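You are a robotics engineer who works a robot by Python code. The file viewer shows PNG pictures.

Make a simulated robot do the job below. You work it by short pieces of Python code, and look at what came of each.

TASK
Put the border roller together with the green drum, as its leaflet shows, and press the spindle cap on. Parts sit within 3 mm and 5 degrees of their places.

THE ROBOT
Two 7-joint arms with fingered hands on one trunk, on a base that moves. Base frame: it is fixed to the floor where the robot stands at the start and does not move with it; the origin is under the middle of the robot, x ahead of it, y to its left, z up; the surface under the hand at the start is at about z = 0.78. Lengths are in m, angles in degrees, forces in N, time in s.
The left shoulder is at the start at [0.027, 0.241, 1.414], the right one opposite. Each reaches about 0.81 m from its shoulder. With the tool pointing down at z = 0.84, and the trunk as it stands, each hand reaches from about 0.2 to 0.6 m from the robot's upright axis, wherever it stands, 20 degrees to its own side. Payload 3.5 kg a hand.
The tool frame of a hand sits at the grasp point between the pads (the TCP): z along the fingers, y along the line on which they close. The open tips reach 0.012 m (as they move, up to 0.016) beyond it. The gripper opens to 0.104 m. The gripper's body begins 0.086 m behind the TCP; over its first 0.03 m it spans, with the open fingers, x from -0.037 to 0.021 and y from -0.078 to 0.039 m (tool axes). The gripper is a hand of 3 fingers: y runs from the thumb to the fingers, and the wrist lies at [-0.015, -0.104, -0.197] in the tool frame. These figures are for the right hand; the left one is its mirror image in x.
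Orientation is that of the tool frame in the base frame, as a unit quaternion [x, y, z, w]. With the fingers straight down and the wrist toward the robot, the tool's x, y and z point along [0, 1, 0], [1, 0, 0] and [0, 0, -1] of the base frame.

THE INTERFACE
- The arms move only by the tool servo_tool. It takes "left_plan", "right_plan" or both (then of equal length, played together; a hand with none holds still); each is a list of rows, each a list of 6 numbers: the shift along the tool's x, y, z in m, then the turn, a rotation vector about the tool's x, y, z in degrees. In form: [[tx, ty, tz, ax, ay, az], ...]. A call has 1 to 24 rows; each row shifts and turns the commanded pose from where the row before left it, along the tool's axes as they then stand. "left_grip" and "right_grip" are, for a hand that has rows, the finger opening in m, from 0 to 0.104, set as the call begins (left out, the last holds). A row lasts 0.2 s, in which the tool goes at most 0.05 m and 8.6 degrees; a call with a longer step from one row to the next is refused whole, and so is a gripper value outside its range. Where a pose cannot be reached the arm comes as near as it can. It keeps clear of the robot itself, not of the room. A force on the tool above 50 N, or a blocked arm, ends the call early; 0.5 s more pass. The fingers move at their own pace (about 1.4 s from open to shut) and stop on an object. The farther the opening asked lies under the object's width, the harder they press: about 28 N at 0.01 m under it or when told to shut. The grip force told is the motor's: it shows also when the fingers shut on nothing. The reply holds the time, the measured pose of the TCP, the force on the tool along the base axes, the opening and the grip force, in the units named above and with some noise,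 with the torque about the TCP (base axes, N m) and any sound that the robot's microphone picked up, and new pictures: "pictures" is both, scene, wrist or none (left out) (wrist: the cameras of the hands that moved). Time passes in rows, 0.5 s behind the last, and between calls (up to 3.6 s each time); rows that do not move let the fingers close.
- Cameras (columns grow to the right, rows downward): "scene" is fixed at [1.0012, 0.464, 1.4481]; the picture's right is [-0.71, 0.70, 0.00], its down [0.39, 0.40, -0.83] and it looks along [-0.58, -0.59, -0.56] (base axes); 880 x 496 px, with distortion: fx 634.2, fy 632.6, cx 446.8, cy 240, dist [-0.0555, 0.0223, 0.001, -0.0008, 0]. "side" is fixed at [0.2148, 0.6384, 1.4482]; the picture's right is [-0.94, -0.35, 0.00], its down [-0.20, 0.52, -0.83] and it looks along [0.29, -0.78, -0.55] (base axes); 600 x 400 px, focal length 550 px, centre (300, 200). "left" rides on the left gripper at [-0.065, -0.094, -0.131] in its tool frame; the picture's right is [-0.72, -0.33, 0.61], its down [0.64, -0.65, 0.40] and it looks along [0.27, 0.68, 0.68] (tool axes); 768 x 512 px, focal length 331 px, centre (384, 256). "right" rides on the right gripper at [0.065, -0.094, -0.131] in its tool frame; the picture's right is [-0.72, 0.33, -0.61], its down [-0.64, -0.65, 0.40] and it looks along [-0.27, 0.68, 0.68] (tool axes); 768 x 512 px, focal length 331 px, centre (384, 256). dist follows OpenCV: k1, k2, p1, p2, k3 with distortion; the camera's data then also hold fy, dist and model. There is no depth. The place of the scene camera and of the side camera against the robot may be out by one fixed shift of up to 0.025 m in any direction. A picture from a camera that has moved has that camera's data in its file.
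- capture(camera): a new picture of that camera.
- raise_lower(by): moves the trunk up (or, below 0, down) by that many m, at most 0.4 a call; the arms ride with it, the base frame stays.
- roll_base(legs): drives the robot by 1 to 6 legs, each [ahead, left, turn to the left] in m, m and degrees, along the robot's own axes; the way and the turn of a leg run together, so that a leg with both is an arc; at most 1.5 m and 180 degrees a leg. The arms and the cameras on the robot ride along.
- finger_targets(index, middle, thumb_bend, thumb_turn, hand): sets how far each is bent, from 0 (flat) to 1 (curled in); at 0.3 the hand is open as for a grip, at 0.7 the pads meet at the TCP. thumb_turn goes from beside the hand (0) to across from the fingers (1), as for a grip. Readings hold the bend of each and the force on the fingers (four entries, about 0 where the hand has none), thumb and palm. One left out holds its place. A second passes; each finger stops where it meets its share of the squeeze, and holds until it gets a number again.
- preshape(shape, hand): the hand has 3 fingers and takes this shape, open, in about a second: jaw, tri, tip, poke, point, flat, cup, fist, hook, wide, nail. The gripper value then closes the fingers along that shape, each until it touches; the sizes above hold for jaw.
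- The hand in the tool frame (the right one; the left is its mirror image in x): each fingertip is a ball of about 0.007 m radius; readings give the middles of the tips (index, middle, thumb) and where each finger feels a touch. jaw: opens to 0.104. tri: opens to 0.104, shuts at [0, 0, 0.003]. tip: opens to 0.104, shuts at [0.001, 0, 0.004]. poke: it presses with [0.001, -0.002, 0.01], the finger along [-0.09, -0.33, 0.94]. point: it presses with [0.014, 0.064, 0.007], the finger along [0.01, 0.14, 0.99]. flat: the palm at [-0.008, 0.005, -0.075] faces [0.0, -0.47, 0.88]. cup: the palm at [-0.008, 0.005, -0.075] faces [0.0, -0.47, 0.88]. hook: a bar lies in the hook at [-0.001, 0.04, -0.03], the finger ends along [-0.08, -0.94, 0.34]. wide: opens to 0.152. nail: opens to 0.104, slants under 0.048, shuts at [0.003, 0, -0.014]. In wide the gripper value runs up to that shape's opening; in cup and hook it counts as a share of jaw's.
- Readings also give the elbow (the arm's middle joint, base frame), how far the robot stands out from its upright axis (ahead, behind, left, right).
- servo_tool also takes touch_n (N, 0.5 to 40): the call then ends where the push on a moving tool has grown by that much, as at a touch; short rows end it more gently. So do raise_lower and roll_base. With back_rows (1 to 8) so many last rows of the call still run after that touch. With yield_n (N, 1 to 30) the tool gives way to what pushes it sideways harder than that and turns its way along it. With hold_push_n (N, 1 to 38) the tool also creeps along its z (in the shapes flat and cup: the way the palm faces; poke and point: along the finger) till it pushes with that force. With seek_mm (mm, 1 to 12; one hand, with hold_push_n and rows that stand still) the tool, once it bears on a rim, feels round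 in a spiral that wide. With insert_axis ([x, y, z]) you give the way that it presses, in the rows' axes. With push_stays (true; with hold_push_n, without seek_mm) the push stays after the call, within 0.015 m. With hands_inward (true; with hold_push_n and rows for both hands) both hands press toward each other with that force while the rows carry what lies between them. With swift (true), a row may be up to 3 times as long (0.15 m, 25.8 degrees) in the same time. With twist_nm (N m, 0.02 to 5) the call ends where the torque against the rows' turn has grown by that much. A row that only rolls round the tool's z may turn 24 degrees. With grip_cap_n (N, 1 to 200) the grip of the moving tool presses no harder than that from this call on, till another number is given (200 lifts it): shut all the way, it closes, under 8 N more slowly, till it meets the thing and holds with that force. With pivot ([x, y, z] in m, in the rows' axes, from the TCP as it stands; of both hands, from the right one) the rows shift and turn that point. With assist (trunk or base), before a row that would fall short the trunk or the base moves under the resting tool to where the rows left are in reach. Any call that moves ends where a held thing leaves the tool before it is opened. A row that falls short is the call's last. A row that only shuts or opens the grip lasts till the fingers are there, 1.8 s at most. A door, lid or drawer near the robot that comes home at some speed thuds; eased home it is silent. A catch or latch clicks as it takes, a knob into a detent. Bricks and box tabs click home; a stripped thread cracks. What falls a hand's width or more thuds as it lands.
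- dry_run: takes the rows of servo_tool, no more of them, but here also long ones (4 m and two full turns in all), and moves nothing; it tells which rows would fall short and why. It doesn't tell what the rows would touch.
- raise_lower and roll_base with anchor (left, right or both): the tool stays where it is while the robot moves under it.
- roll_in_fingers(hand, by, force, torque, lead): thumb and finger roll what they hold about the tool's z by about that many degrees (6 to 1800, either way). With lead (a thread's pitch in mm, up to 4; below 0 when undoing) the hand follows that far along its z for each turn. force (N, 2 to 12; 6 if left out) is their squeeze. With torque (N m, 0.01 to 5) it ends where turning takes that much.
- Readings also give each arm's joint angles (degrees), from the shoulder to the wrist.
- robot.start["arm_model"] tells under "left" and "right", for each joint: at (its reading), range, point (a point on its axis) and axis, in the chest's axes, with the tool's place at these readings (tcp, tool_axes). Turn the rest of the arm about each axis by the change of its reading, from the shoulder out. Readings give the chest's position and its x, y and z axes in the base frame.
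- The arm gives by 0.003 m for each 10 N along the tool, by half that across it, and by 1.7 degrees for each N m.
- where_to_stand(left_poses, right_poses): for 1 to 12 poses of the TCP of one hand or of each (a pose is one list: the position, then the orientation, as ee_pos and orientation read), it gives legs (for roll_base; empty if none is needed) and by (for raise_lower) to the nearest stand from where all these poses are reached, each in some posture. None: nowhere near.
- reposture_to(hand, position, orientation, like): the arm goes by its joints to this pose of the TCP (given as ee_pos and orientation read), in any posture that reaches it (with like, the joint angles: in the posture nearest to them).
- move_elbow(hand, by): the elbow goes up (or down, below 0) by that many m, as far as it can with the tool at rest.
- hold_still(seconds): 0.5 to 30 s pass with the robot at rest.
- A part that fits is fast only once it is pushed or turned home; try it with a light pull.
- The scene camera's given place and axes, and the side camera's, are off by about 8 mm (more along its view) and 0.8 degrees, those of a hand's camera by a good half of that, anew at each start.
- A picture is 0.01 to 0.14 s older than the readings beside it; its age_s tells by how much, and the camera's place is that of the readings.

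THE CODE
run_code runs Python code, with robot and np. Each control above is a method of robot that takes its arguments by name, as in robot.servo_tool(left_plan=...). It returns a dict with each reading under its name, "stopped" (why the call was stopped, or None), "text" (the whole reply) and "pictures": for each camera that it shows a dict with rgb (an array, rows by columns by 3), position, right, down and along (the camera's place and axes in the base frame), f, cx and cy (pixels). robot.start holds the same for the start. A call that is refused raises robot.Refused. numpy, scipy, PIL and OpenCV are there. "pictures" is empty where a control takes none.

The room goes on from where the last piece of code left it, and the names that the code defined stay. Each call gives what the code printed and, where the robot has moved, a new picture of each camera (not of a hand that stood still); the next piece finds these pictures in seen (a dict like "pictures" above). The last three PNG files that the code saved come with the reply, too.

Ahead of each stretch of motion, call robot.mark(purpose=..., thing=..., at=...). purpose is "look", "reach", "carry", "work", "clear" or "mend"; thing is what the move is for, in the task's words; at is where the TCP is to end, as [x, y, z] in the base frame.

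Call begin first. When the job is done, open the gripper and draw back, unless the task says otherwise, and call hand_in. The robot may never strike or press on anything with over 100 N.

Request:
begin()

```text
The code runs in /workdir/runs/start0.
t: 0.0
left_ee_pos: [0.403, 0.08, 1.161]
left_orientation: [0.707, 0.707, 0.001, 0.0]
left_ft_force: [-0.7, 0.4, -1.0]
left_torque: [0.01, 0.01, -0.04]
left_width: 0.1038
left_gripper_force: 0.0
left_shape: jaw
left_bend: [0.3, 0.3, 0.3, 0.97]
left_finger forces: [0.1, 0.1, 0.0, 0.0, 0.0, 0.0]
left_fingertips: [[-0.0053, 0.0582, 0.0037], [0.0102, 0.0581, 0.0035], [0.0003, -0.0598, 0.0025]]
left_joint angles: [23.7, -2.0, -31.5, 126.8, -10.2, -115.0, 26.0]
left_elbow: [0.1635, 0.2168, 1.1437]
right_ee_pos: [0.3954, -0.2452, 1.1003]
right_orientation: [0.707, 0.708, 0.0, 0.0]
right_ft_force: [-0.1, 0.1, 0.1]
right_torque: [-0.03, 0.03, 0.02]
right_width: 0.1037
right_gripper_force: 0.1
right_shape: jaw
right_bend: [0.3, 0.3, 0.3, 0.97]
right_finger forces: [0.1, 0.0, 0.0, 0.0, 0.0, 0.0]
right_fingertips: [[0.0065, 0.0578, 0.0035], [-0.0104, 0.0591, 0.0039], [-0.0003, -0.0586, 0.0021]]
right_joint angles: [6.0, 20.1, -6.5, 132.0, 13.3, -96.6, 18.1]
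right_elbow: [0.0792, -0.3413, 1.1364]
trunk travel left (down, up): [-0.508, 0.246]
robot x, y, heading: [0.0015, -0.0025, -0.3]
stands out: [0.478, 0.24, 0.301, 0.404]
chest position: [0.0064, -0.0, 1.4139]
chest axes: [[0.9998, 0.0, -0.0206], [0.0, 1.0, 0.0], [0.0206, 0.0, 0.9998]]
at 0 s; pictures: scene, right, left, side
```

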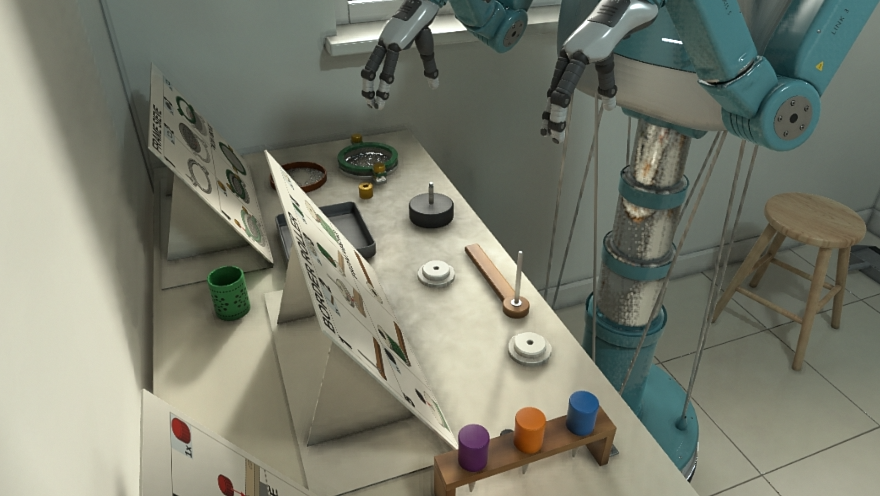

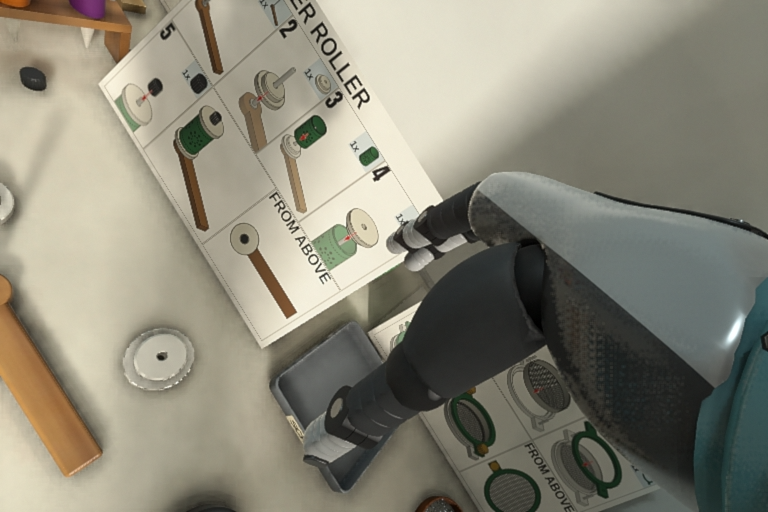

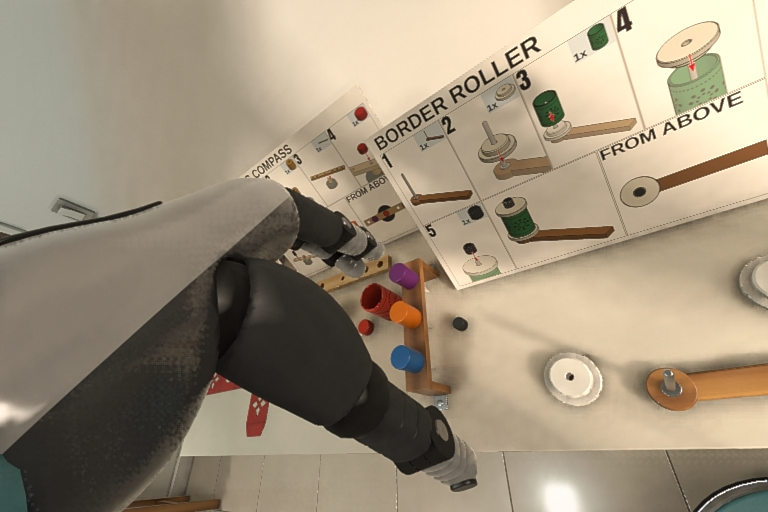

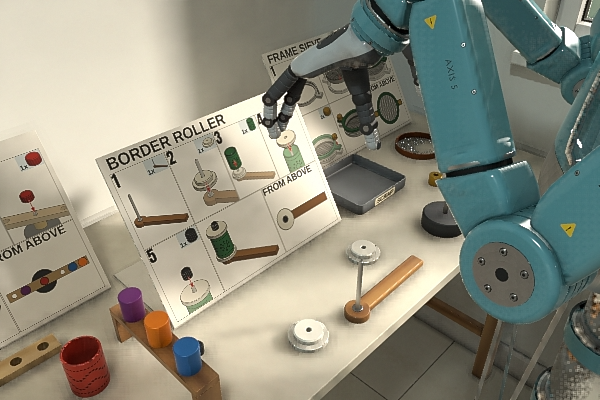

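```python
from PIL import Image
import cv2, os
print(os.getcwd(), os.listdir('.'))
P=robot.start['pictures']
for k,v in P.items():
    print(k,{a:b for a,b in v.items() if a!='rgb'})
def crop(im,box,s,name):
    I=Image.fromarray(im).crop(box); I=I.resize((int(I.width*s),int(I.height*s)),Image.LANCZOS); I.save(name)
crop(P['left']['rgb'],(360,0,768,300),3.5,'a.png')
crop(P['right']['rgb'],(90,0,450,360),3.5,'b.png')
crop(P['side']['rgb'],(80,80,450,370),3.8,'c.png')
print({k:v for k,v in robot.start.items() if k not in('pictures',)})
```

```text
/workdir/runs/start0 ['now.json', '.link', '.new', '.mark', '.shown', 'printed.txt', 'pics']
scene {'position': array([1.0012, 0.464 , 1.4481]), 'right': array([-0.7147,  0.6995,  0.    ]), 'down': array([ 0.3886,  0.397 , -0.8315]), 'along': array([-0.5816, -0.5942, -0.5556]), 'f': 634.2, 'cx': 446.8, 'cy': 240.0, 'fy': 632.6, 'dist': array([-0.0555,  0.0223,  0.001 , -0.0008,  0.    ]), 'model': 'radial', 'age_s': 0.035}
right {'position': array([ 0.3024, -0.1792,  1.2304]), 'right': array([ 0.3258, -0.7195,  0.6132]), 'down': array([-0.652 , -0.6408, -0.4053]), 'along': array([ 0.6846, -0.2678, -0.678 ]), 'f': 330.6, 'cx': 384.0, 'cy': 256.0, 'age_s': 0.042}
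left {'position': array([0.3073, 0.0153, 1.2941]), 'right': array([-0.3246, -0.7194, -0.6142]), 'down': array([-0.6542,  0.6396, -0.4036]), 'along': array([ 0.6832,  0.2707, -0.6782]), 'f': 330.6, 'cx': 384.0, 'cy': 256.0, 'age_s': 0.042}
side {'position': array([0.2148, 0.6384, 1.4482]), 'right': array([-0.9355, -0.3533,  0.    ]), 'down': array([-0.1956,  0.518 , -0.8327]), 'along': array([ 0.2942, -0.779 , -0.5537]), 'f': 549.5, 'cx': 300.0, 'cy': 200.0, 'age_s': 0.026}
{'stopped': None, 'text': 't: 0.0\nleft_ee_pos: [0.403, 0.08, 1.161]\nleft_orientation: [0.707, 0.707, 0.001, 0.0]\nleft_ft_force: [-0.7, 0.4, -1.0]\nleft_torque: [0.01, 0.01, -0.04]\nleft_width: 0.1038\nleft_gripper_force: 0.0\nleft_shape: jaw\nleft_bend: [0.3, 0.3, 0.3, 0.97]\nleft_finger forces: [0.1, 0.1, 0.0, 0.0, 0.0, 0.0]\nleft_fingertips: [[-0.0053, 0.0582, 0.0037], [0.0102, 0.0581, 0.0035], [0.0003, -0.0598, 0.0025]]\nleft_joint angles: [23.7, -2.0, -31.5, 126.8, -10.2, -115.0, 26.0]\nleft_elbow: [0.1635, 0.2168, 1.1437]\nright_ee_pos: [0.3954, -0.2452, 1.1003]\nright_orientation: [0.707, 0.708, 0.0, 0.0]\nright_ft_force: [-0.1, 0.1, 0.1]\nright_torque: [-0.03, 0.03, 0.02]\nright_width: 0.1037\nright_gripper_force: 0.1\nright_shape: jaw\nright_bend: [0.3, 0.3, 0.3, 0.97]\nright_finger forces: [0.1, 0.0, 0.0, 0.0, 0.0, 0.0]\nright_fingertips: [[0.0065, 0.0578, 0.0035], [-0.0104, 0.0591, 0.0039], [-0.0003, -0.0586, 0.0021]]\nright_joint angles: [6.0, 20.1, -6.5, 132.0, 13.3, -96.6, 18.1]\nright_elbow: [0.0792, -0.3413, 1.1364]\ntrunk travel left (down, up): [-0.508, 0.246]\nrobot x, y, heading: [0.0015, -0.0025, -0.3]\nstands out: [0.478, 0.24, 0.301, 0.404]\nchest position: [0.0064, -0.0, 1.4139]\nchest axes: [[0.9998, 0.0, -0.0206], [0.0, 1.0, 0.0], [0.0206, 0.0, 0.9998]]', 't': 0.0, 'left_ee_pos':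 [0.403, 0.08, 1.161], 'left_orientation': [0.707, 0.707, 0.001, 0.0], 'left_ft_force': [-0.7, 0.4, -1.0], 'left_torque': [0.01, 0.01, -0.04], 'left_width': 0.1038, 'left_gripper_force': 0.0, 'left_shape': 'jaw', 'left_bend': [0.3, 0.3, 0.3, 0.97], 'left_finger forces': [0.1, 0.1, 0.0, 0.0, 0.0, 0.0], 'left_fingertips': [[-0.0053, 0.0582, 0.0037], [0.0102, 0.0581, 0.0035], [0.0003, -0.0598, 0.0025]], 'left_joint angles': [23.7, -2.0, -31.5, 126.8, -10.2, -115.0, 26.0], 'left_elbow': [0.1635, 0.2168, 1.1437], 'right_ee_pos': [0.3954, -0.2452, 1.1003], 'right_orientation': [0.707, 0.708, 0.0, 0.0], 'right_ft_force': [-0.1, 0.1, 0.1], 'right_torque': [-0.03, 0.03, 0.02], 'right_width': 0.1037, 'right_gripper_force': 0.1, 'right_shape': 'jaw', 'right_bend': [0.3, 0.3, 0.3, 0.97], 'right_finger forces': [0.1, 0.0, 0.0, 0.0, 0.0, 0.0], 'right_fingertips': [[0.0065, 0.0578, 0.0035], [-0.0104, 0.0591, 0.0039], [-0.0003, -0.0586, 0.0021]], 'right_joint angles': [6.0, 20.1, -6.5, 132.0, 13.3, -96.6, 18.1], 'right_elbow': [0.0792, -0.3413, 1.1364], 'trunk travel left (down, up)': [-0.508, 0.246], 'robot x, y, heading': [0.0015, -0.0025, -0.3], 'stands out': [0.478, 0.24, 0.301, 0.404], 'chest position': [0.0064, -0.0, 1.4139], 'chest axes': [[0.9998, 0.0, -0.0206], [0.0, 1.0, 0.0], [0.0206, 0.0, 0.9998]], 'arm_model': {'left': {'at': [23.66, -2.05, -31.51, 126.81, -10.23, -115.05, 25.96], 'range': [[-66.0, 170.0], [-23.0, 147.0], [-147.0, 147.0], [2.0, 144.0], [-164.0, 164.0], [-115.0, 115.0], [-172.0, 172.0]], 'point': [[0.02, 0.1735, 0.0], [0.02, 0.2405, 0.0], [0.0563, 0.2373, -0.0828], [0.1632, 0.2147, -0.2658], [0.2195, 0.1696, -0.2062], [0.2912, 0.0945, -0.0479], [0.3252, 0.0945, -0.0911]], 'axis': [[0.0, -1.0, 0.0], [0.916, 0.0, 0.4012], [-0.401, 0.0357, 0.9154], [-0.491, -0.852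, -0.1818], [-0.379, 0.3968, -0.836], [-0.3439, -0.8991, -0.2708], [-0.6179, -0.0005, 0.7862]], 'slides': [False, False, False, False, False, False, False], 'tcp': [0.3996, 0.0795, -0.243], 'tool_axes': [[-0.0004, 1.0, 0.0003], [0.9998, 0.0004, 0.0203], [0.0203, 0.0003, -0.9998]]}, 'right': {'at': [6.05, 20.07, -6.48, 132.04, 13.32, -96.64, 18.07], 'range': [[-66.0, 170.0], [-23.0, 147.0], [-147.0, 147.0], [2.0, 144.0], [-164.0, 164.0], [-115.0, 115.0], [-172.0, 172.0]], 'point': [[0.02, -0.1735, 0.0], [0.02, -0.2405, 0.0], [0.029, -0.2716, -0.0845], [0.0783, -0.341, -0.2798], [0.1593, -0.3187, -0.2384], [0.2862, -0.2603, -0.1106], [0.3202, -0.2603, -0.1539]], 'axis': [[0.0, -1.0, 0.0], [-0.9944, 0.0, -0.1053], [0.099, -0.3431, -0.9341], [0.0764, -0.9333, 0.3509], [0.6705, 0.3085, 0.6747], [0.2443, -0.9505, 0.1918], [0.6182, 0.0003, -0.786]], 'slides': [False, False, False, False, False, False, False], 'tcp': [0.3947, -0.2452, -0.3057], 'tool_axes': [[-0.0006, 1.0, -0.0001], [0.9998, 0.0006, 0.0207], [0.0207, -0.0001, -0.9998]]}}}
at 0 s; pictures: a.png, b.png, c.png
```

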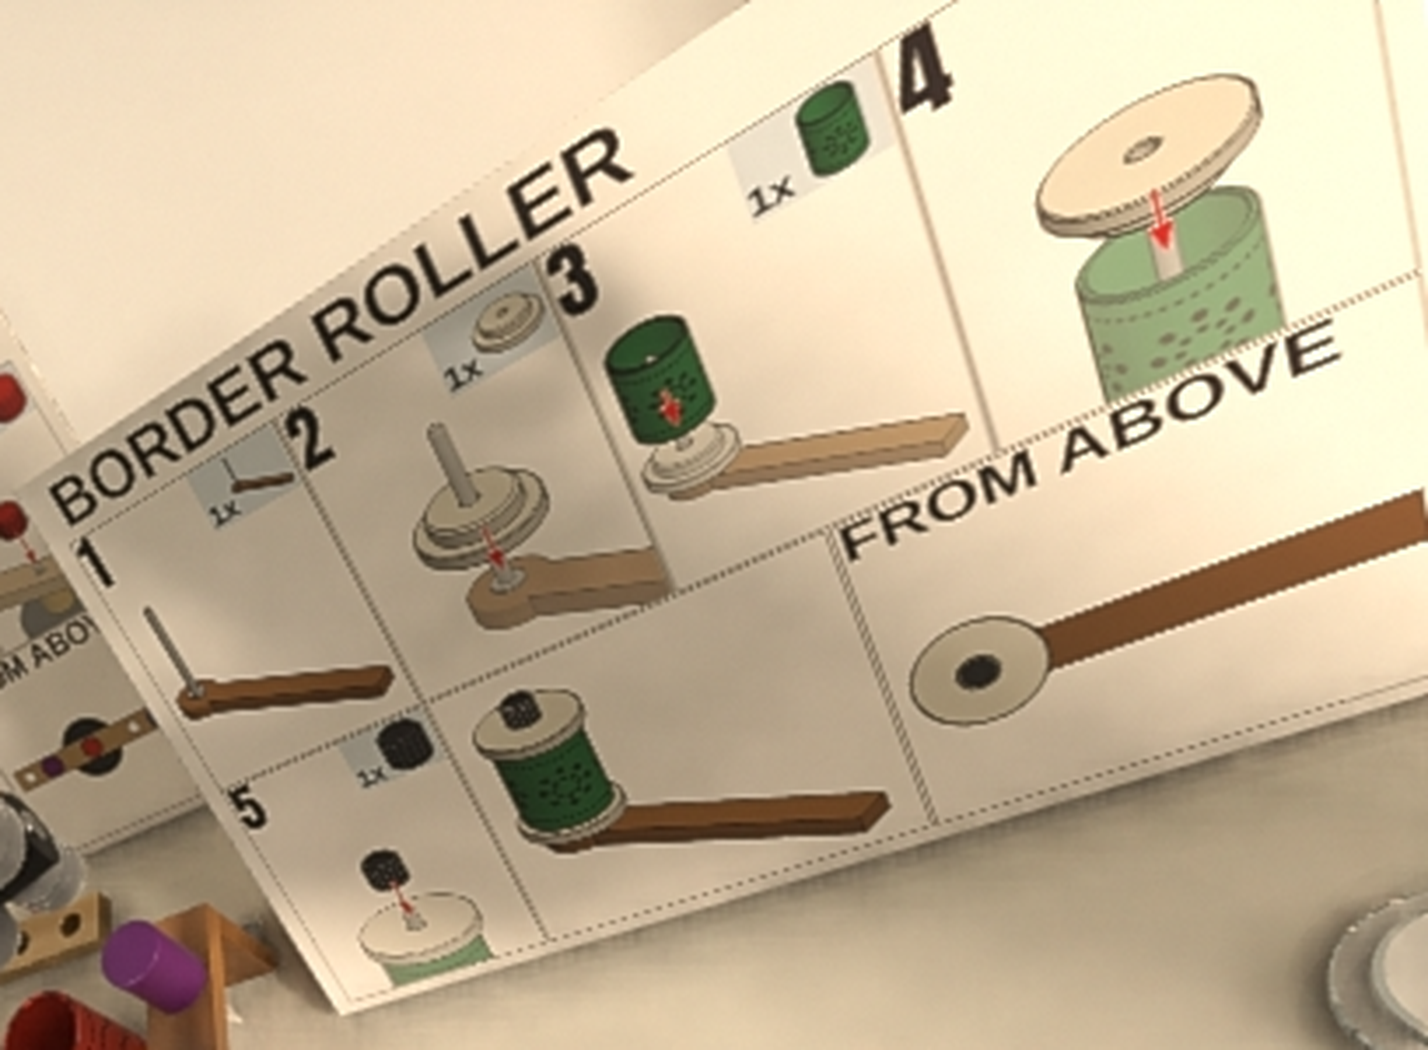

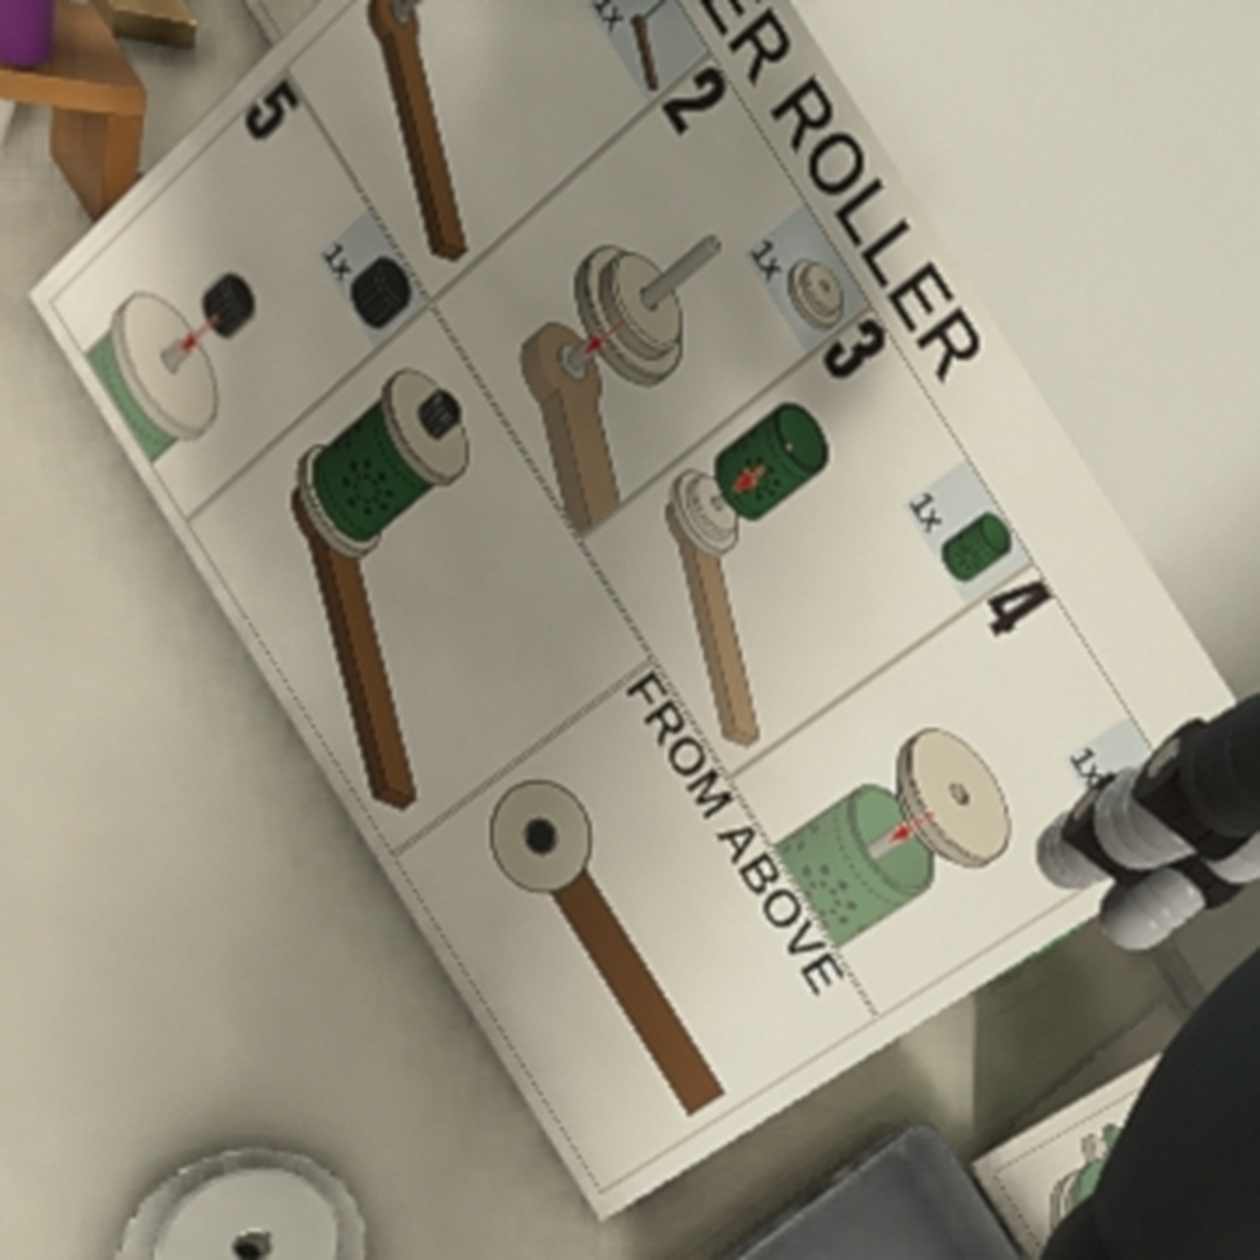

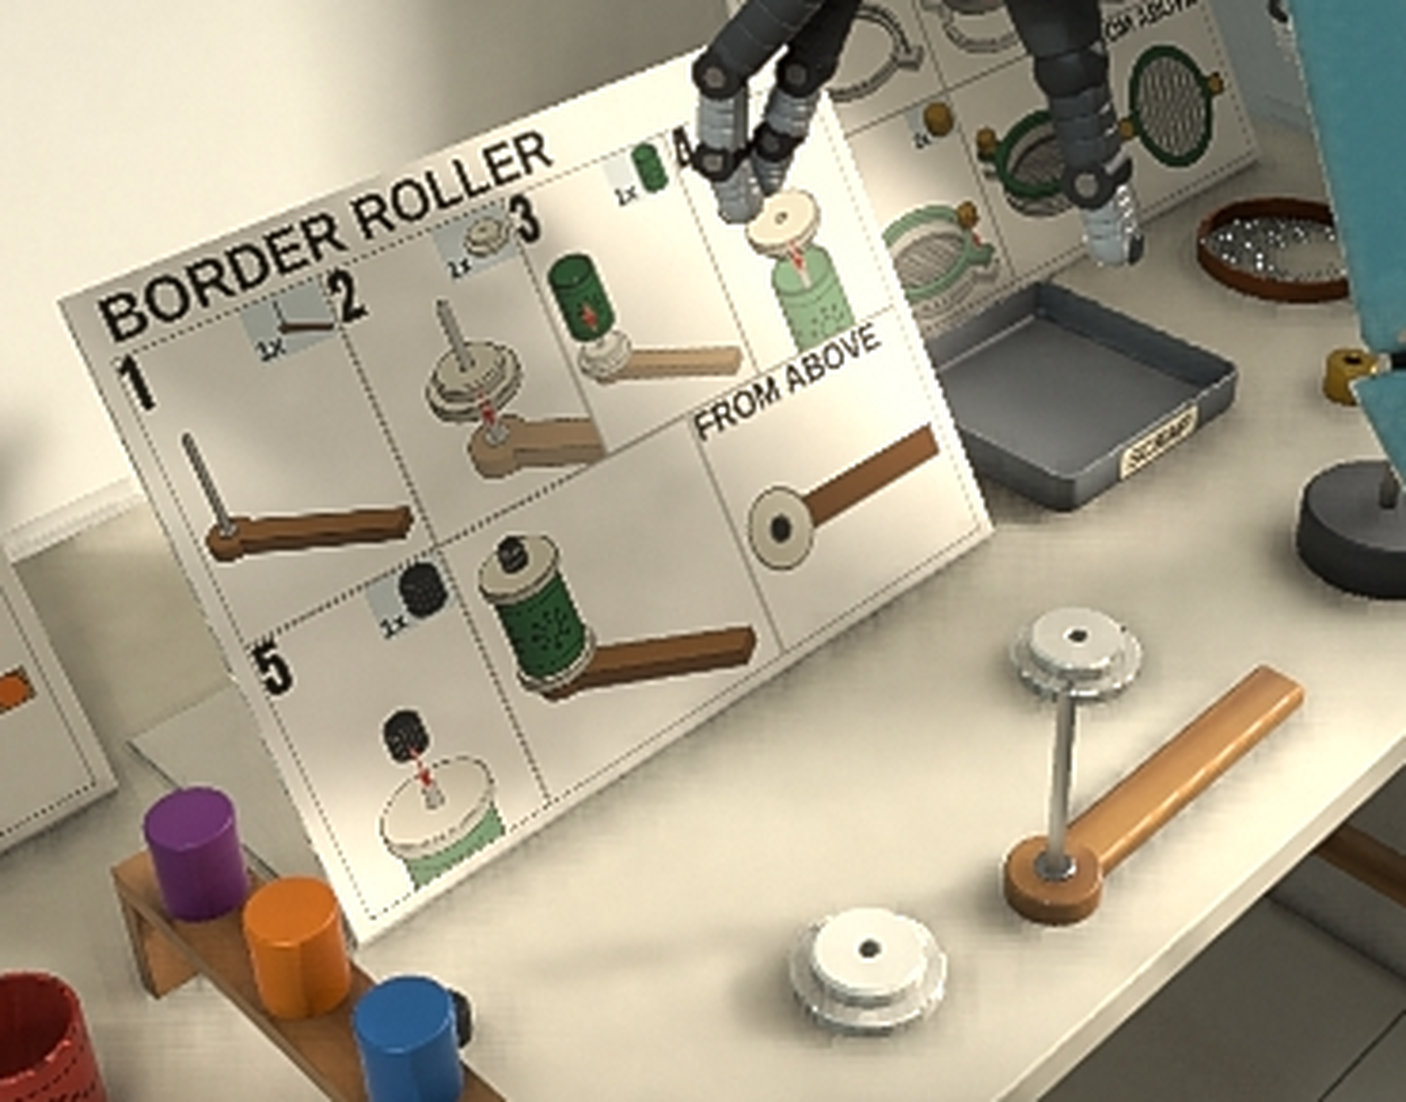

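```python
crop(P['scene']['rgb'],(400,160,640,480),4,'a.png')
crop(P['scene']['rgb'],(130,50,420,380),4,'b.png')
crop(P['left']['rgb'],(340,230,768,460),3.5,'c.png')
print(os.listdir('pics'))
```

```text
['001_scene.png', '001_right.png', '000_scene.png', '000_left.json', '001_right.json', '000_left.png', '000_scene.json', '001_side.png', '001_side.json', '000_right.png', '001_left.png', '001_left.json', '000_side.json', '001_scene.json', '000_right.json', '000_side.png']
at 0 s; pictures: a.png, b.png, c.png
```

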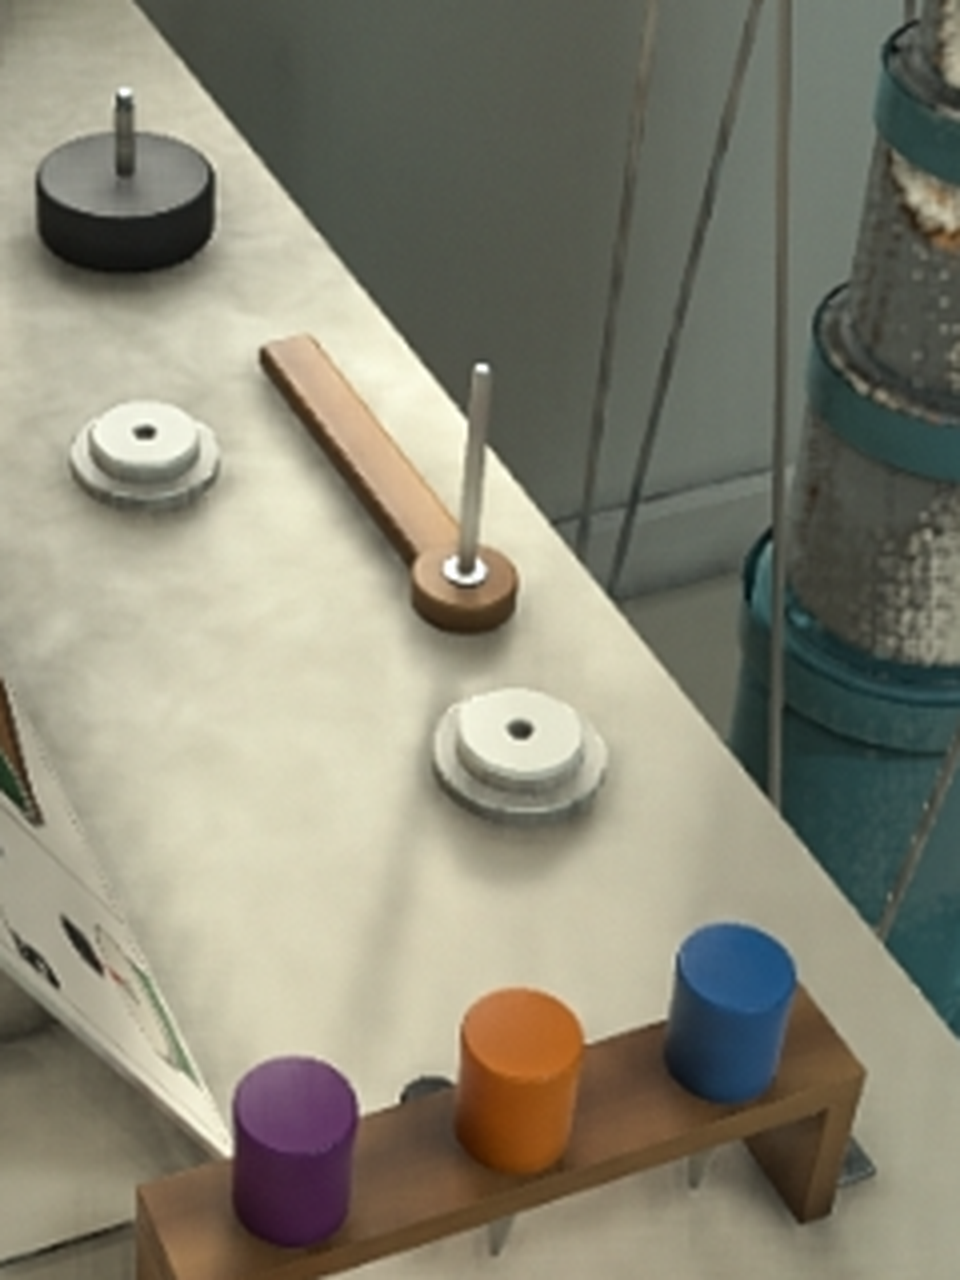

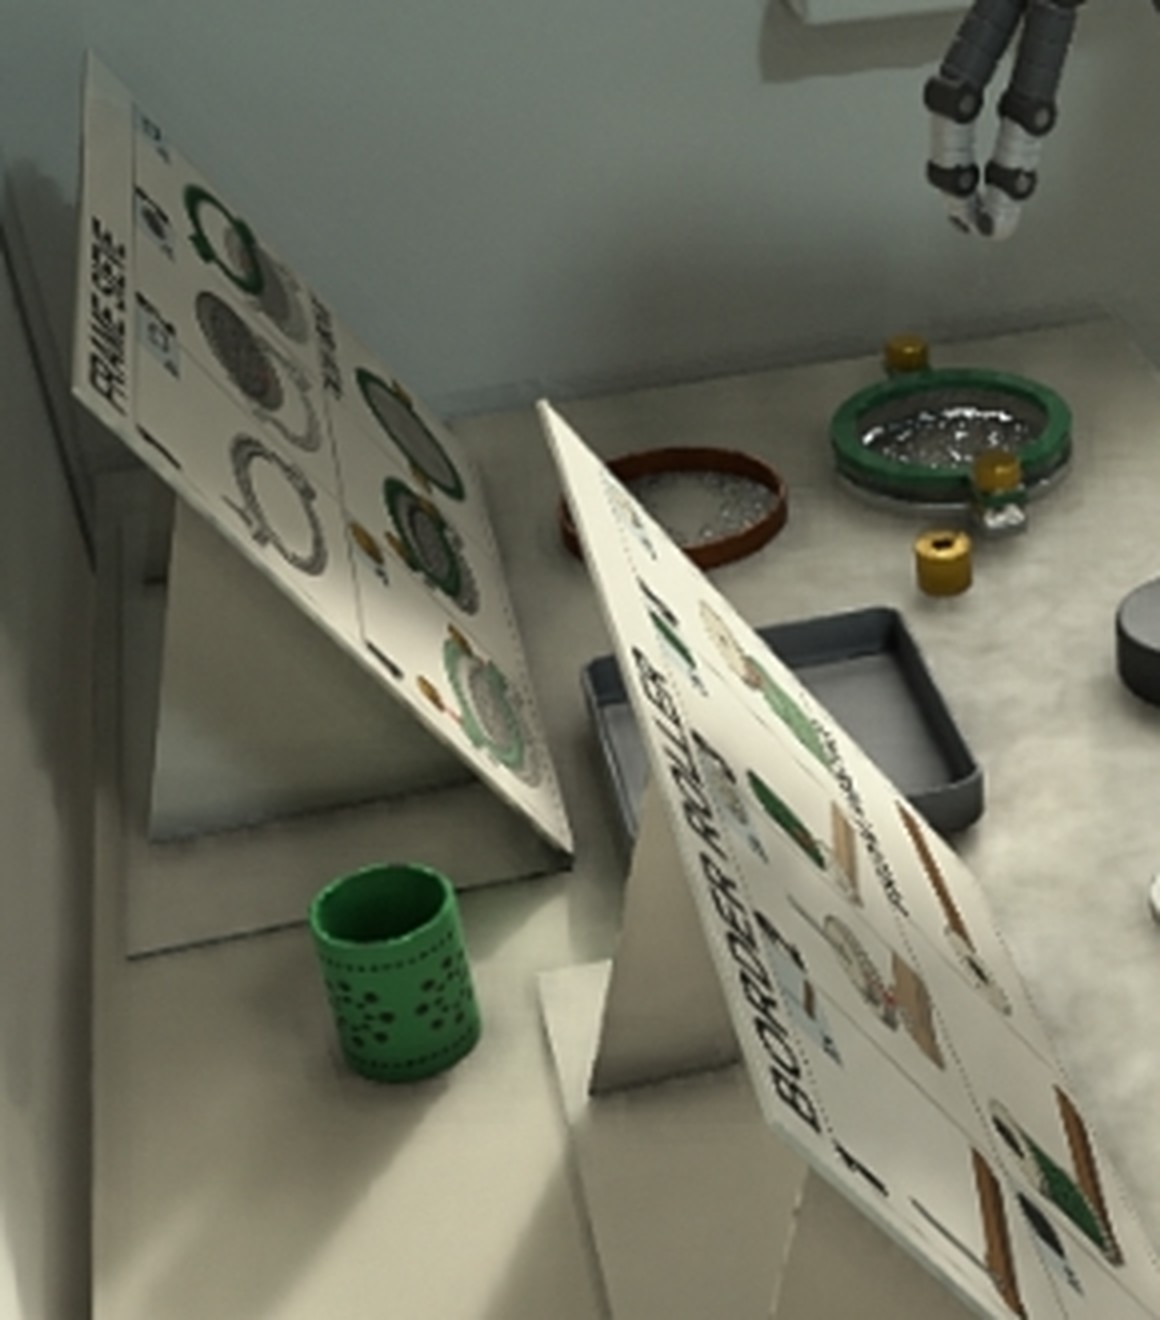

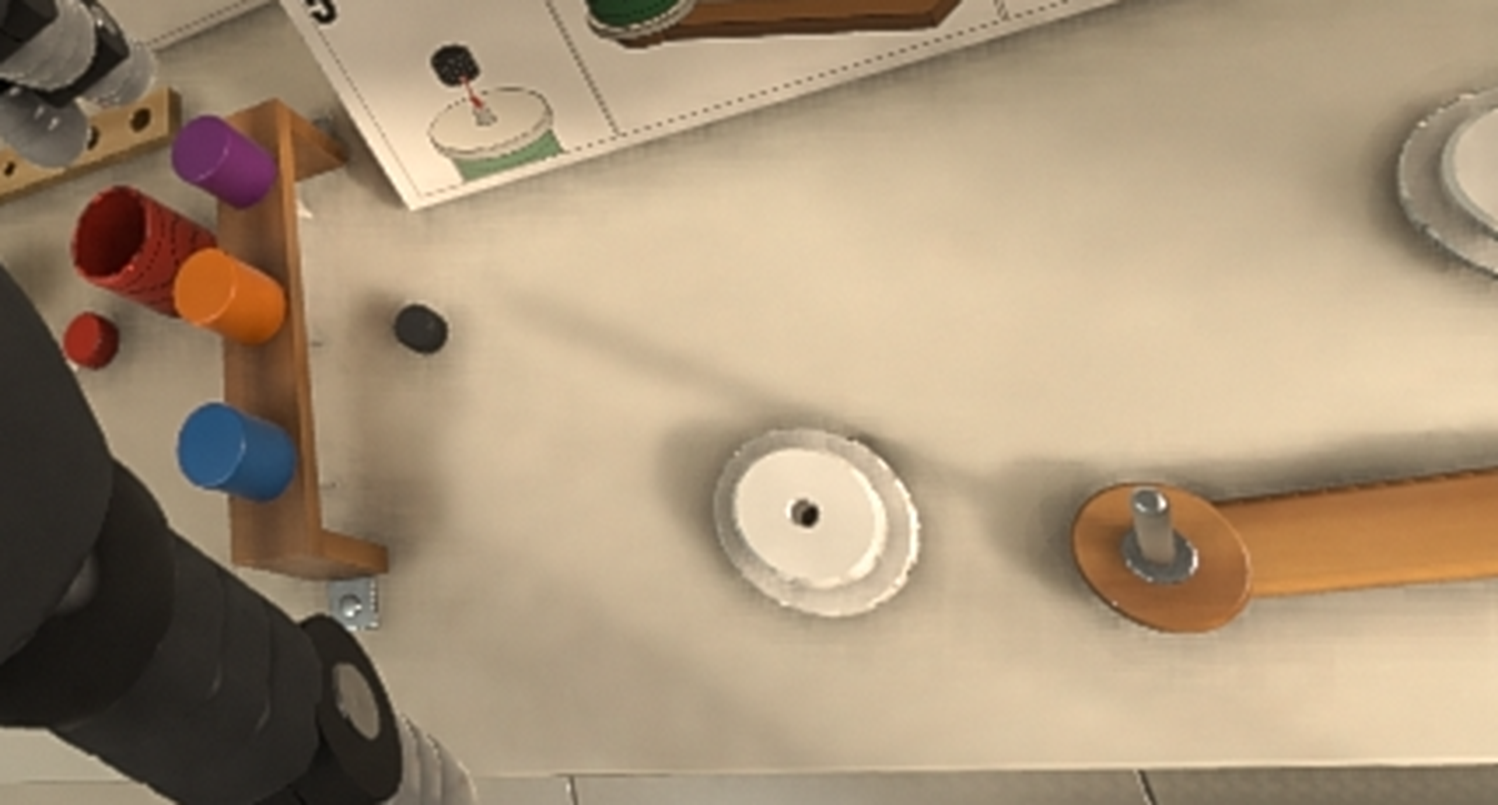

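```python
from scipy.spatial.transform import Rotation as Rot
from scipy.optimize import least_squares
np.set_printoptions(precision=4,suppress=True,linewidth=150)
def camR(c): 
    M=np.array([c['right'],c['down'],c['along']]).T
    return Rot.from_matrix(M).as_matrix()
def proj(c,X):
    X=np.atleast_2d(X); q=(X-c['position'])@camR(c)
    x=q[:,0]/q[:,2]; y=q[:,1]/q[:,2]
    if 'dist' in c and c['dist'] is not None:
        k1,k2,p1,p2,k3=c['dist']; r2=x*x+y*y; g=1+k1*r2+k2*r2**2+k3*r2**3
        x,y=x*g+2*p1*x*y+p2*(r2+2*x*x), y*g+p1*(r2+2*y*y)+2*p2*x*y
    return np.c_[c['f']*x+c['cx'],c.get('fy',c['f'])*y+c['cy']]
def ray(c,uv):
    K=np.array([[c['f'],0,c['cx']],[0,c.get('fy',c['f']),c['cy']],[0,0,1]])
    d=c.get('dist',None)
    p=cv2.undistortPoints(np.array([[uv]],float),K,np.array(d) if d is not None else None)[0,0]
    v=camR(c)@np.array([p[0],p[1],1]); return v/np.linalg.norm(v)
def onz(c,uv,z):
    v=ray(c,uv); return c['position']+v*(z-c['position'][2])/v[2]
def tri(obs):
    A=np.zeros((3,3));b=np.zeros(3)
    for c,uv in obs:
        v=ray(c,uv);M=np.eye(3)-np.outer(v,v);A+=M;b+=M@c['position']
    X=np.linalg.solve(A,b); return X,[ (proj(c,X)[0]-uv).round(1) for c,uv in obs]
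OBS={
'discA':dict(scene=(529.75,342.25),left=(569.7,376.6),side=(308.9,329.5)),
'discB':dict(scene=(436.5,268),side=(363.7,247.4),right=(162,356.5)),
'sp_top':dict(scene=(520.5,252.25),left=(668.6,373.4),side=(361,261)),
'sp_base':dict(scene=(516.25,302.75),left=(671.7,388.9),side=(357.9,308.4)),
'lf_bl':dict(left=(458,290),right=(98.6,84),side=(174.2,328.7)),
'lf_br':dict(right=(262.3,348.6),side=(341.8,220)),
'lf_tl':dict(side=(95.3,159),left=(364,139),scene=(323.75,332.5)),
'purple':dict(scene=(474,436),left=(340+207/3.5,230+148/3.5),side=(80+190/3.8,80+820/3.8)),
'orange':dict(scene=(400+522/4,160+1034/4),left=(340+211/3.5,230+287/3.5),side=(80+291/3.8,80+912/3.8)),
'blue':dict(scene=(400+736/4,160+968/4),left=(340+214/3.5,230+446/3.5),side=(80+404/3.8,80+1012/3.8)),
'cap':dict(left=(340+421/3.5,230+328/3.5),right=(33,78.5)),
'above':dict(left=(360+978/3.5,672/3.5),right=(90+541/3.5,836/3.5),side=(80+781/3.8,80+528/3.8)),
'hole4':dict(left=(360+1142/3.5,150/3.5),right=(90+959/3.5,795/3.5),side=(80+781/3.8,80+217/3.8)),
'cap5':dict(left=(360+386/3.5,871/3.5),right=(90+229/3.5,305/3.5),side=(80+406/3.8,80+735/3.8)),
}
for k,o in OBS.items():
    print(k,*tri([(P[c],np.array(uv)) for c,uv in o.items()]))
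def adj(c,p):
    d=dict(c); R=Rot.from_rotvec(p[3:6]).as_matrix()@camR(c)
    d['position']=c['position']+p[:3]; d['right'],d['down'],d['along']=R.T; return d
names=['scene','side','left','right']
def unpack(x):
    C={n:adj(P[n],x[6*i:6*i+6]) for i,n in enumerate(names)}
    for n in ('scene','side'): C[n]['position']=C[n]['position']+x[24:27]
    return C,x[27:].reshape(-1,3)
def res(x):
    C,X=unpack(x); r=[]
    for j,(k,o) in enumerate(OBS.items()):
        for c,uv in o.items(): r+=list((proj(C[c],X[j])[0]-uv)/0.6)
    for i,n in enumerate(names):
        s=1 if i<2 else 0.55
        r+=list(x[6*i:6*i+3]/(0.006*s))+list(x[6*i+3:6*i+6]/(np.radians(0.6)*s))
    r+=list(x[24:27]/0.012)
    return np.array(r)
x0=np.r_[np.zeros(27),np.ravel([tri([(P[c],np.array(uv)) for c,uv in o.items()])[0] for o in OBS.values()])]
s=least_squares(res,x0); C0,X=unpack(s.x); print(s.cost, s.x[:24].reshape(4,6), s.x[24:27])
PT=dict(zip(OBS,X))
for k in PT: print(k,PT[k])
```

```text
discA [0.4201 0.0549 0.7927] [array([3.4, 2.4]), array([ 1.9, -1.7]), array([-0.1, -2.2])]
discB [ 0.3954 -0.1743  0.7976] [array([2.5, 2.1]), array([-1.6, -2.5]), array([0.2, 3.3])]
sp_top [ 0.3605 -0.0235  0.8894] [array([2.4, 2.1]), array([ 0.7, -3.2]), array([ 0.8, -1.5])]
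sp_base [ 0.3595 -0.0236  0.7876] [array([2.8, 2.5]), array([ 1.1, -2.5]), array([ 0.7, -2. ])]
lf_bl [0.6297 0.1234 0.7846] [array([-1.5,  1.5]), array([-0.1,  3.7]), array([-1.4, -2.4])]
lf_br [ 0.4652 -0.2589  0.7839] [array([-2.3,  3. ]), array([-1.9, -1.1])]
lf_tl [0.7698 0.0604 1.0407] [array([-1.5, -4. ]), array([2.2, 3.7]), array([-0.1,  0.5])]
purple [0.6625 0.1651 0.8851] [array([3. , 3.5]), array([1.5, 0.5]), array([-0.2, -3.7])]
orange [0.5985 0.1934 0.8848] [array([4. , 3.3]), array([ 1.8, -0.2]), array([-0.3, -3.5])]
blue [0.5345 0.2217 0.8854] [array([4.8, 2.4]), array([ 2.3, -0.9]), array([-0.6, -3.1])]
cap [0.566  0.1434 0.8035] [array([-0.2, -0.4]), array([-0.7,  0.3])]
above [ 0.5446 -0.1527  0.8402] [array([-4.2,  2.1]), array([-0.7,  4.1]), array([-0.7, -2.2])]
hole4 [ 0.5793 -0.247   0.9646] [array([-6.4,  5.3]), array([-0.5,  3.9]), array([-0. , -2.8])]
cap5 [0.6377 0.0562 0.8456] [array([-1.5,  1.7]), array([-0.4,  3.7]), array([-1.3, -2.6])]
9.251521758209899 [[ 0.0009  0.0035  0.0055  0.0082 -0.0024 -0.0036]
 [-0.0014 -0.004  -0.003   0.0004 -0.0048  0.0018]
 [ 0.0028  0.     -0.0023  0.0002  0.0014  0.0048]
 [-0.0027  0.0001  0.0015 -0.0025  0.0041 -0.0057]] [-0.0022 -0.002   0.0102]
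discA [0.4184 0.0573 0.8041]
discB [ 0.3918 -0.1734  0.8058]
sp_top [ 0.3594 -0.0195  0.9016]
sp_base [ 0.3589 -0.0195  0.8001]
lf_bl [0.6265 0.1201 0.7911]
lf_br [ 0.4615 -0.2595  0.7941]
lf_tl [0.7644 0.0603 1.0474]
purple [0.658  0.165  0.8933]
orange [0.5944 0.1931 0.8932]
blue [0.5308 0.2214 0.8938]
cap [0.5684 0.1459 0.7968]
above [ 0.5414 -0.1525  0.8477]
hole4 [ 0.5765 -0.2461  0.9695]
cap5 [0.6343 0.0535 0.8517]
at 0 s; pictures: none, as the robot has not moved
```

```python
c=C0['scene']
def S(u,v): return (130+u/4,50+v/4)
zt=0.788
print('drum bottom front',onz(c,S(400,1081),zt))
for h in (0.06,0.07,0.08,0.09):
    a=onz(c,S(310,912),zt+h);b=onz(c,S(456,892),zt+h); print(h,onz(c,S(383,902),zt+h),np.linalg.norm(a-b))
print('drum bottom lr',onz(c,S(341,1045),zt),onz(c,S(481,1027),zt))
print('leaflet TR',onz(c,S(541,400),1.047),'base corner',onz(c,S(538,972),zt),'strut',onz(c,S(592,1097),zt))
print('sieve leaflet BL',onz(c,S(572,862),zt),'base corner',onz(c,S(130,957),zt),'TL',onz(c,S(74,387),1.047),'TR',onz(c,S(90,50),1.047))
print('table back edge',onz(c,S(93,600),zt),onz(c,S(93,1300),zt),'front', onz(c,(412,128),zt),onz(c,(700,495),zt))
print('black base',onz(c,(431.5,203.5),zt+.03),'tray',onz(c,S(895,610),zt+.02),onz(c,S(980,775),zt+.02))
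print('handle end',onz(c,(471.5,246.5),zt+.012),onz(C0['right'],(85,465),zt+.012))
def circ(cen,r,n=60):
    t=np.linspace(0,2*np.pi,n); return np.array(cen)+np.c_[r*np.cos(t),r*np.sin(t),0*t]
def overlay(c,im,curves,box,s,name,pts=()):
    I=np.array(Image.fromarray(im).crop(box).resize((int((box[2]-box[0])*s),int((box[3]-box[1])*s)),Image.BICUBIC))
    cols=[(255,0,0),(0,0,255),(255,0,255),(0,200,0),(255,128,0),(0,200,255)]
    for i,cv in enumerate(curves):
        p=(proj(c,cv)-box[:2])*s-0.5
        cv2.polylines(I,[np.int32(p*16)],False,cols[i%6],1,cv2.LINE_AA,4)
    for q in pts:
        p=(proj(c,q)[0]-box[:2])*s-0.5; cv2.drawMarker(I,(int(p[0]),int(p[1])),(255,0,0),cv2.MARKER_CROSS,10)
    if name: Image.fromarray(I).save(name)
    return I
A=PT['discA']
cur=[circ(A,0.025),circ(A-[0,0,.012],0.025),circ(A-[0,0,.012],0.035),circ(A-[0,0,.018],0.035),circ(A,0.0045)]
I1=overlay(C0['scene'],P['scene']['rgb'],cur,(500,320,560,380),10,None)
I2=overlay(C0['side'],P['side']['rgb'],cur,(280,305,340,365),10,None)
I3=overlay(C0['left'],P['left']['rgb'],cur,(538,342,613,417),8,None)
Image.fromarray(np.hstack([I1,I2,I3])).save('a.png')
```

```text
drum bottom front [ 0.7093 -0.3203  0.788 ]
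0.06 [ 0.6861 -0.3533  0.848 ] 0.05680457953521309
0.07 [ 0.6912 -0.34    0.858 ] 0.05588213469134326
0.08 [ 0.6963 -0.3267  0.868 ] 0.054959689847473285
0.09 [ 0.7014 -0.3134  0.878 ] 0.05403724500360346
drum bottom lr [ 0.7157 -0.3573  0.788 ] [ 0.6684 -0.3274  0.788 ]
leaflet TR [ 0.5933 -0.3286  1.047 ] base corner [ 0.6324 -0.3425  0.788 ] strut [ 0.6589 -0.2583  0.788 ]
sieve leaflet BL [ 0.5797 -0.4006  0.788 ] base corner [ 0.7532 -0.4738  0.788 ] TL [ 0.7137 -0.4642  1.047 ] TR [ 0.5436 -0.847   1.047 ]
table back edge [ 0.6366 -0.7806  0.788 ] [ 0.8502 -0.2897  0.788 ] front [ 0.0024 -0.6697  0.788 ] [0.4652 0.3619 0.788 ]
black base [ 0.2615 -0.3228  0.818 ] tray [ 0.3596 -0.4474  0.808 ] [ 0.4224 -0.3029  0.808 ]
handle end [ 0.2942 -0.1818  0.8   ] [ 0.2914 -0.1865  0.8   ]
at 0 s; pictures: a.png
```

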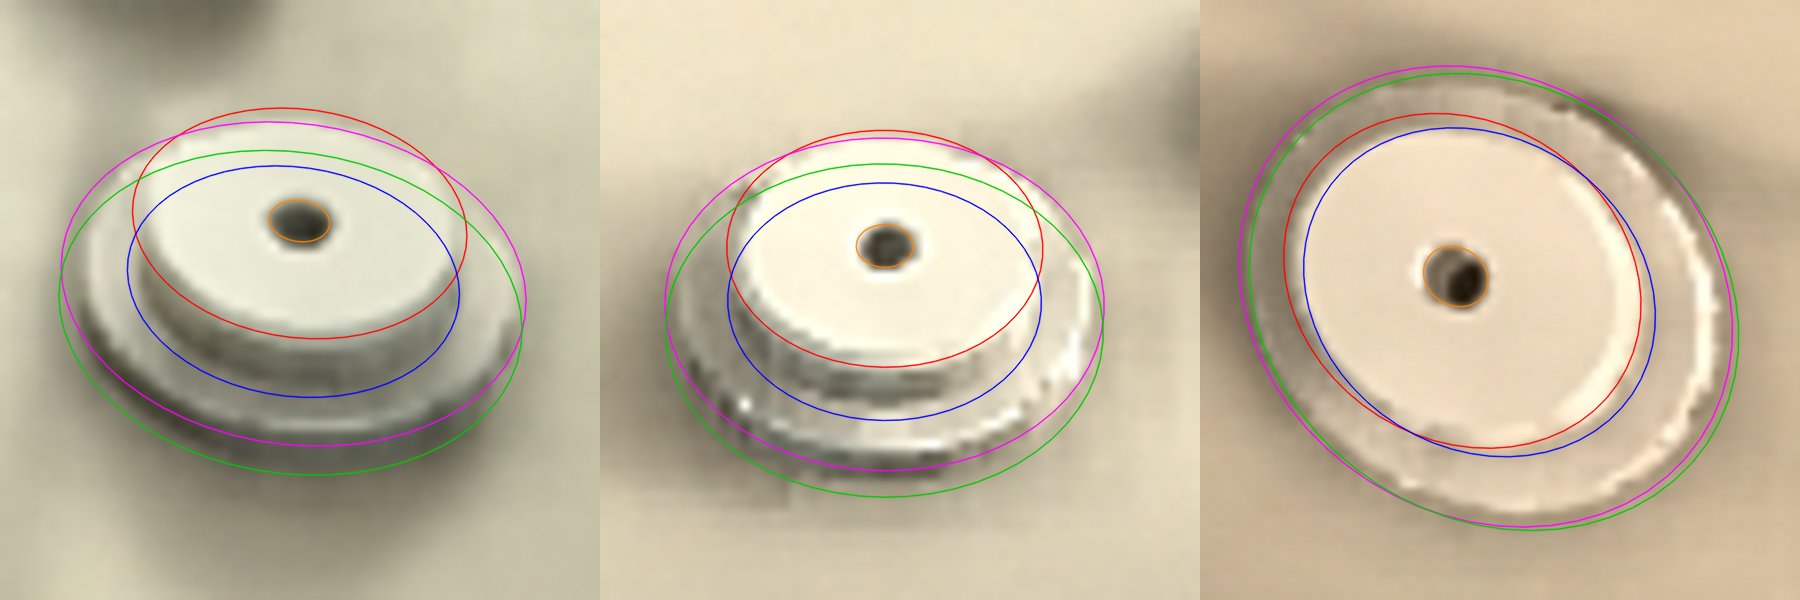

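```python
AM=robot.start['arm_model']
def fk_chest(h,q):
    m=AM[h]; R=np.eye(3); t=np.zeros(3); pts=[];axs=[]
    for i in range(7):
        p=R@np.array(m['point'][i])+t; a=R@np.array(m['axis'][i]); a/=np.linalg.norm(a)
        pts.append(p);axs.append(a)
        Ri=Rot.from_rotvec(a*np.radians(q[i]-m['at'][i])).as_matrix()
        R=Ri@R; t=Ri@(t-p)+p
    T=Rot.from_matrix(np.array(m['tool_axes']).T).as_matrix()
    return R@np.array(m['tcp'])+t, R@T, np.array(pts), np.array(axs)
def fk(h,q,cp,cR):
    p,R,pts,axs=fk_chest(h,q); return cp+cR@p,cR@R,cp+pts@cR.T,axs@cR.T
def chest(r): return np.array(r['chest position']),Rot.from_matrix(np.array(r['chest axes']).T).as_matrix()
ST=robot.start
for h in('left','right'):
    p,R,pts,_=fk(h,ST[h+'_joint angles'],*chest(ST)); print(p,pts)
Rdown=np.array([[0,1,0],[1,0,0],[0,0,-1.]]).T
def Rz(a): return Rot.from_euler('z',a,degrees=True).as_matrix()
def pose(p,R): return list(map(float,p))+list(map(float,Rot.from_matrix(R).as_quat()))
for yaw in(-60,-23,0,30,60):
    print(yaw,robot.where_to_stand(right_poses=[pose([0.692,-0.342,0.85],Rz(yaw)@Rdown)])['text'])
crop(P['side']['rgb'],(330,230,600,400),4,'a.png')
crop(P['scene']['rgb'],(520,0,880,496),2.5,'b.png')
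```

```text
[0.4013 0.0797 1.1629] [[0.0264 0.1735 1.4135]
 [0.0264 0.2405 1.4135]
 [0.061  0.2374 1.33  ]
 [0.1643 0.215  1.1449]
 [0.2218 0.1698 1.2033]
 [0.2967 0.0947 1.3601]
 [0.3298 0.0947 1.3162]]
[ 0.3946 -0.2454  1.0996] [[ 0.0264 -0.1735  1.4135]
 [ 0.0264 -0.2405  1.4135]
 [ 0.0336 -0.2716  1.3288]
 [ 0.0787 -0.3411  1.1325]
 [ 0.1606 -0.3188  1.1721]
 [ 0.2903 -0.2603  1.297 ]
 [ 0.3233 -0.2604  1.253 ]]
-60 legs: [[0.075, 0.0, 0.0]]
by: -0.3
-23 legs: []
by: -0.4
0 legs: []
by: -0.4
30 legs: [[0.15, 0.0, 0.0]]
by: -0.2
60 legs: [[0.15, 0.0, 0.0]]
by: -0.3
at 0 s; pictures: scene, side, a.png, b.png
```

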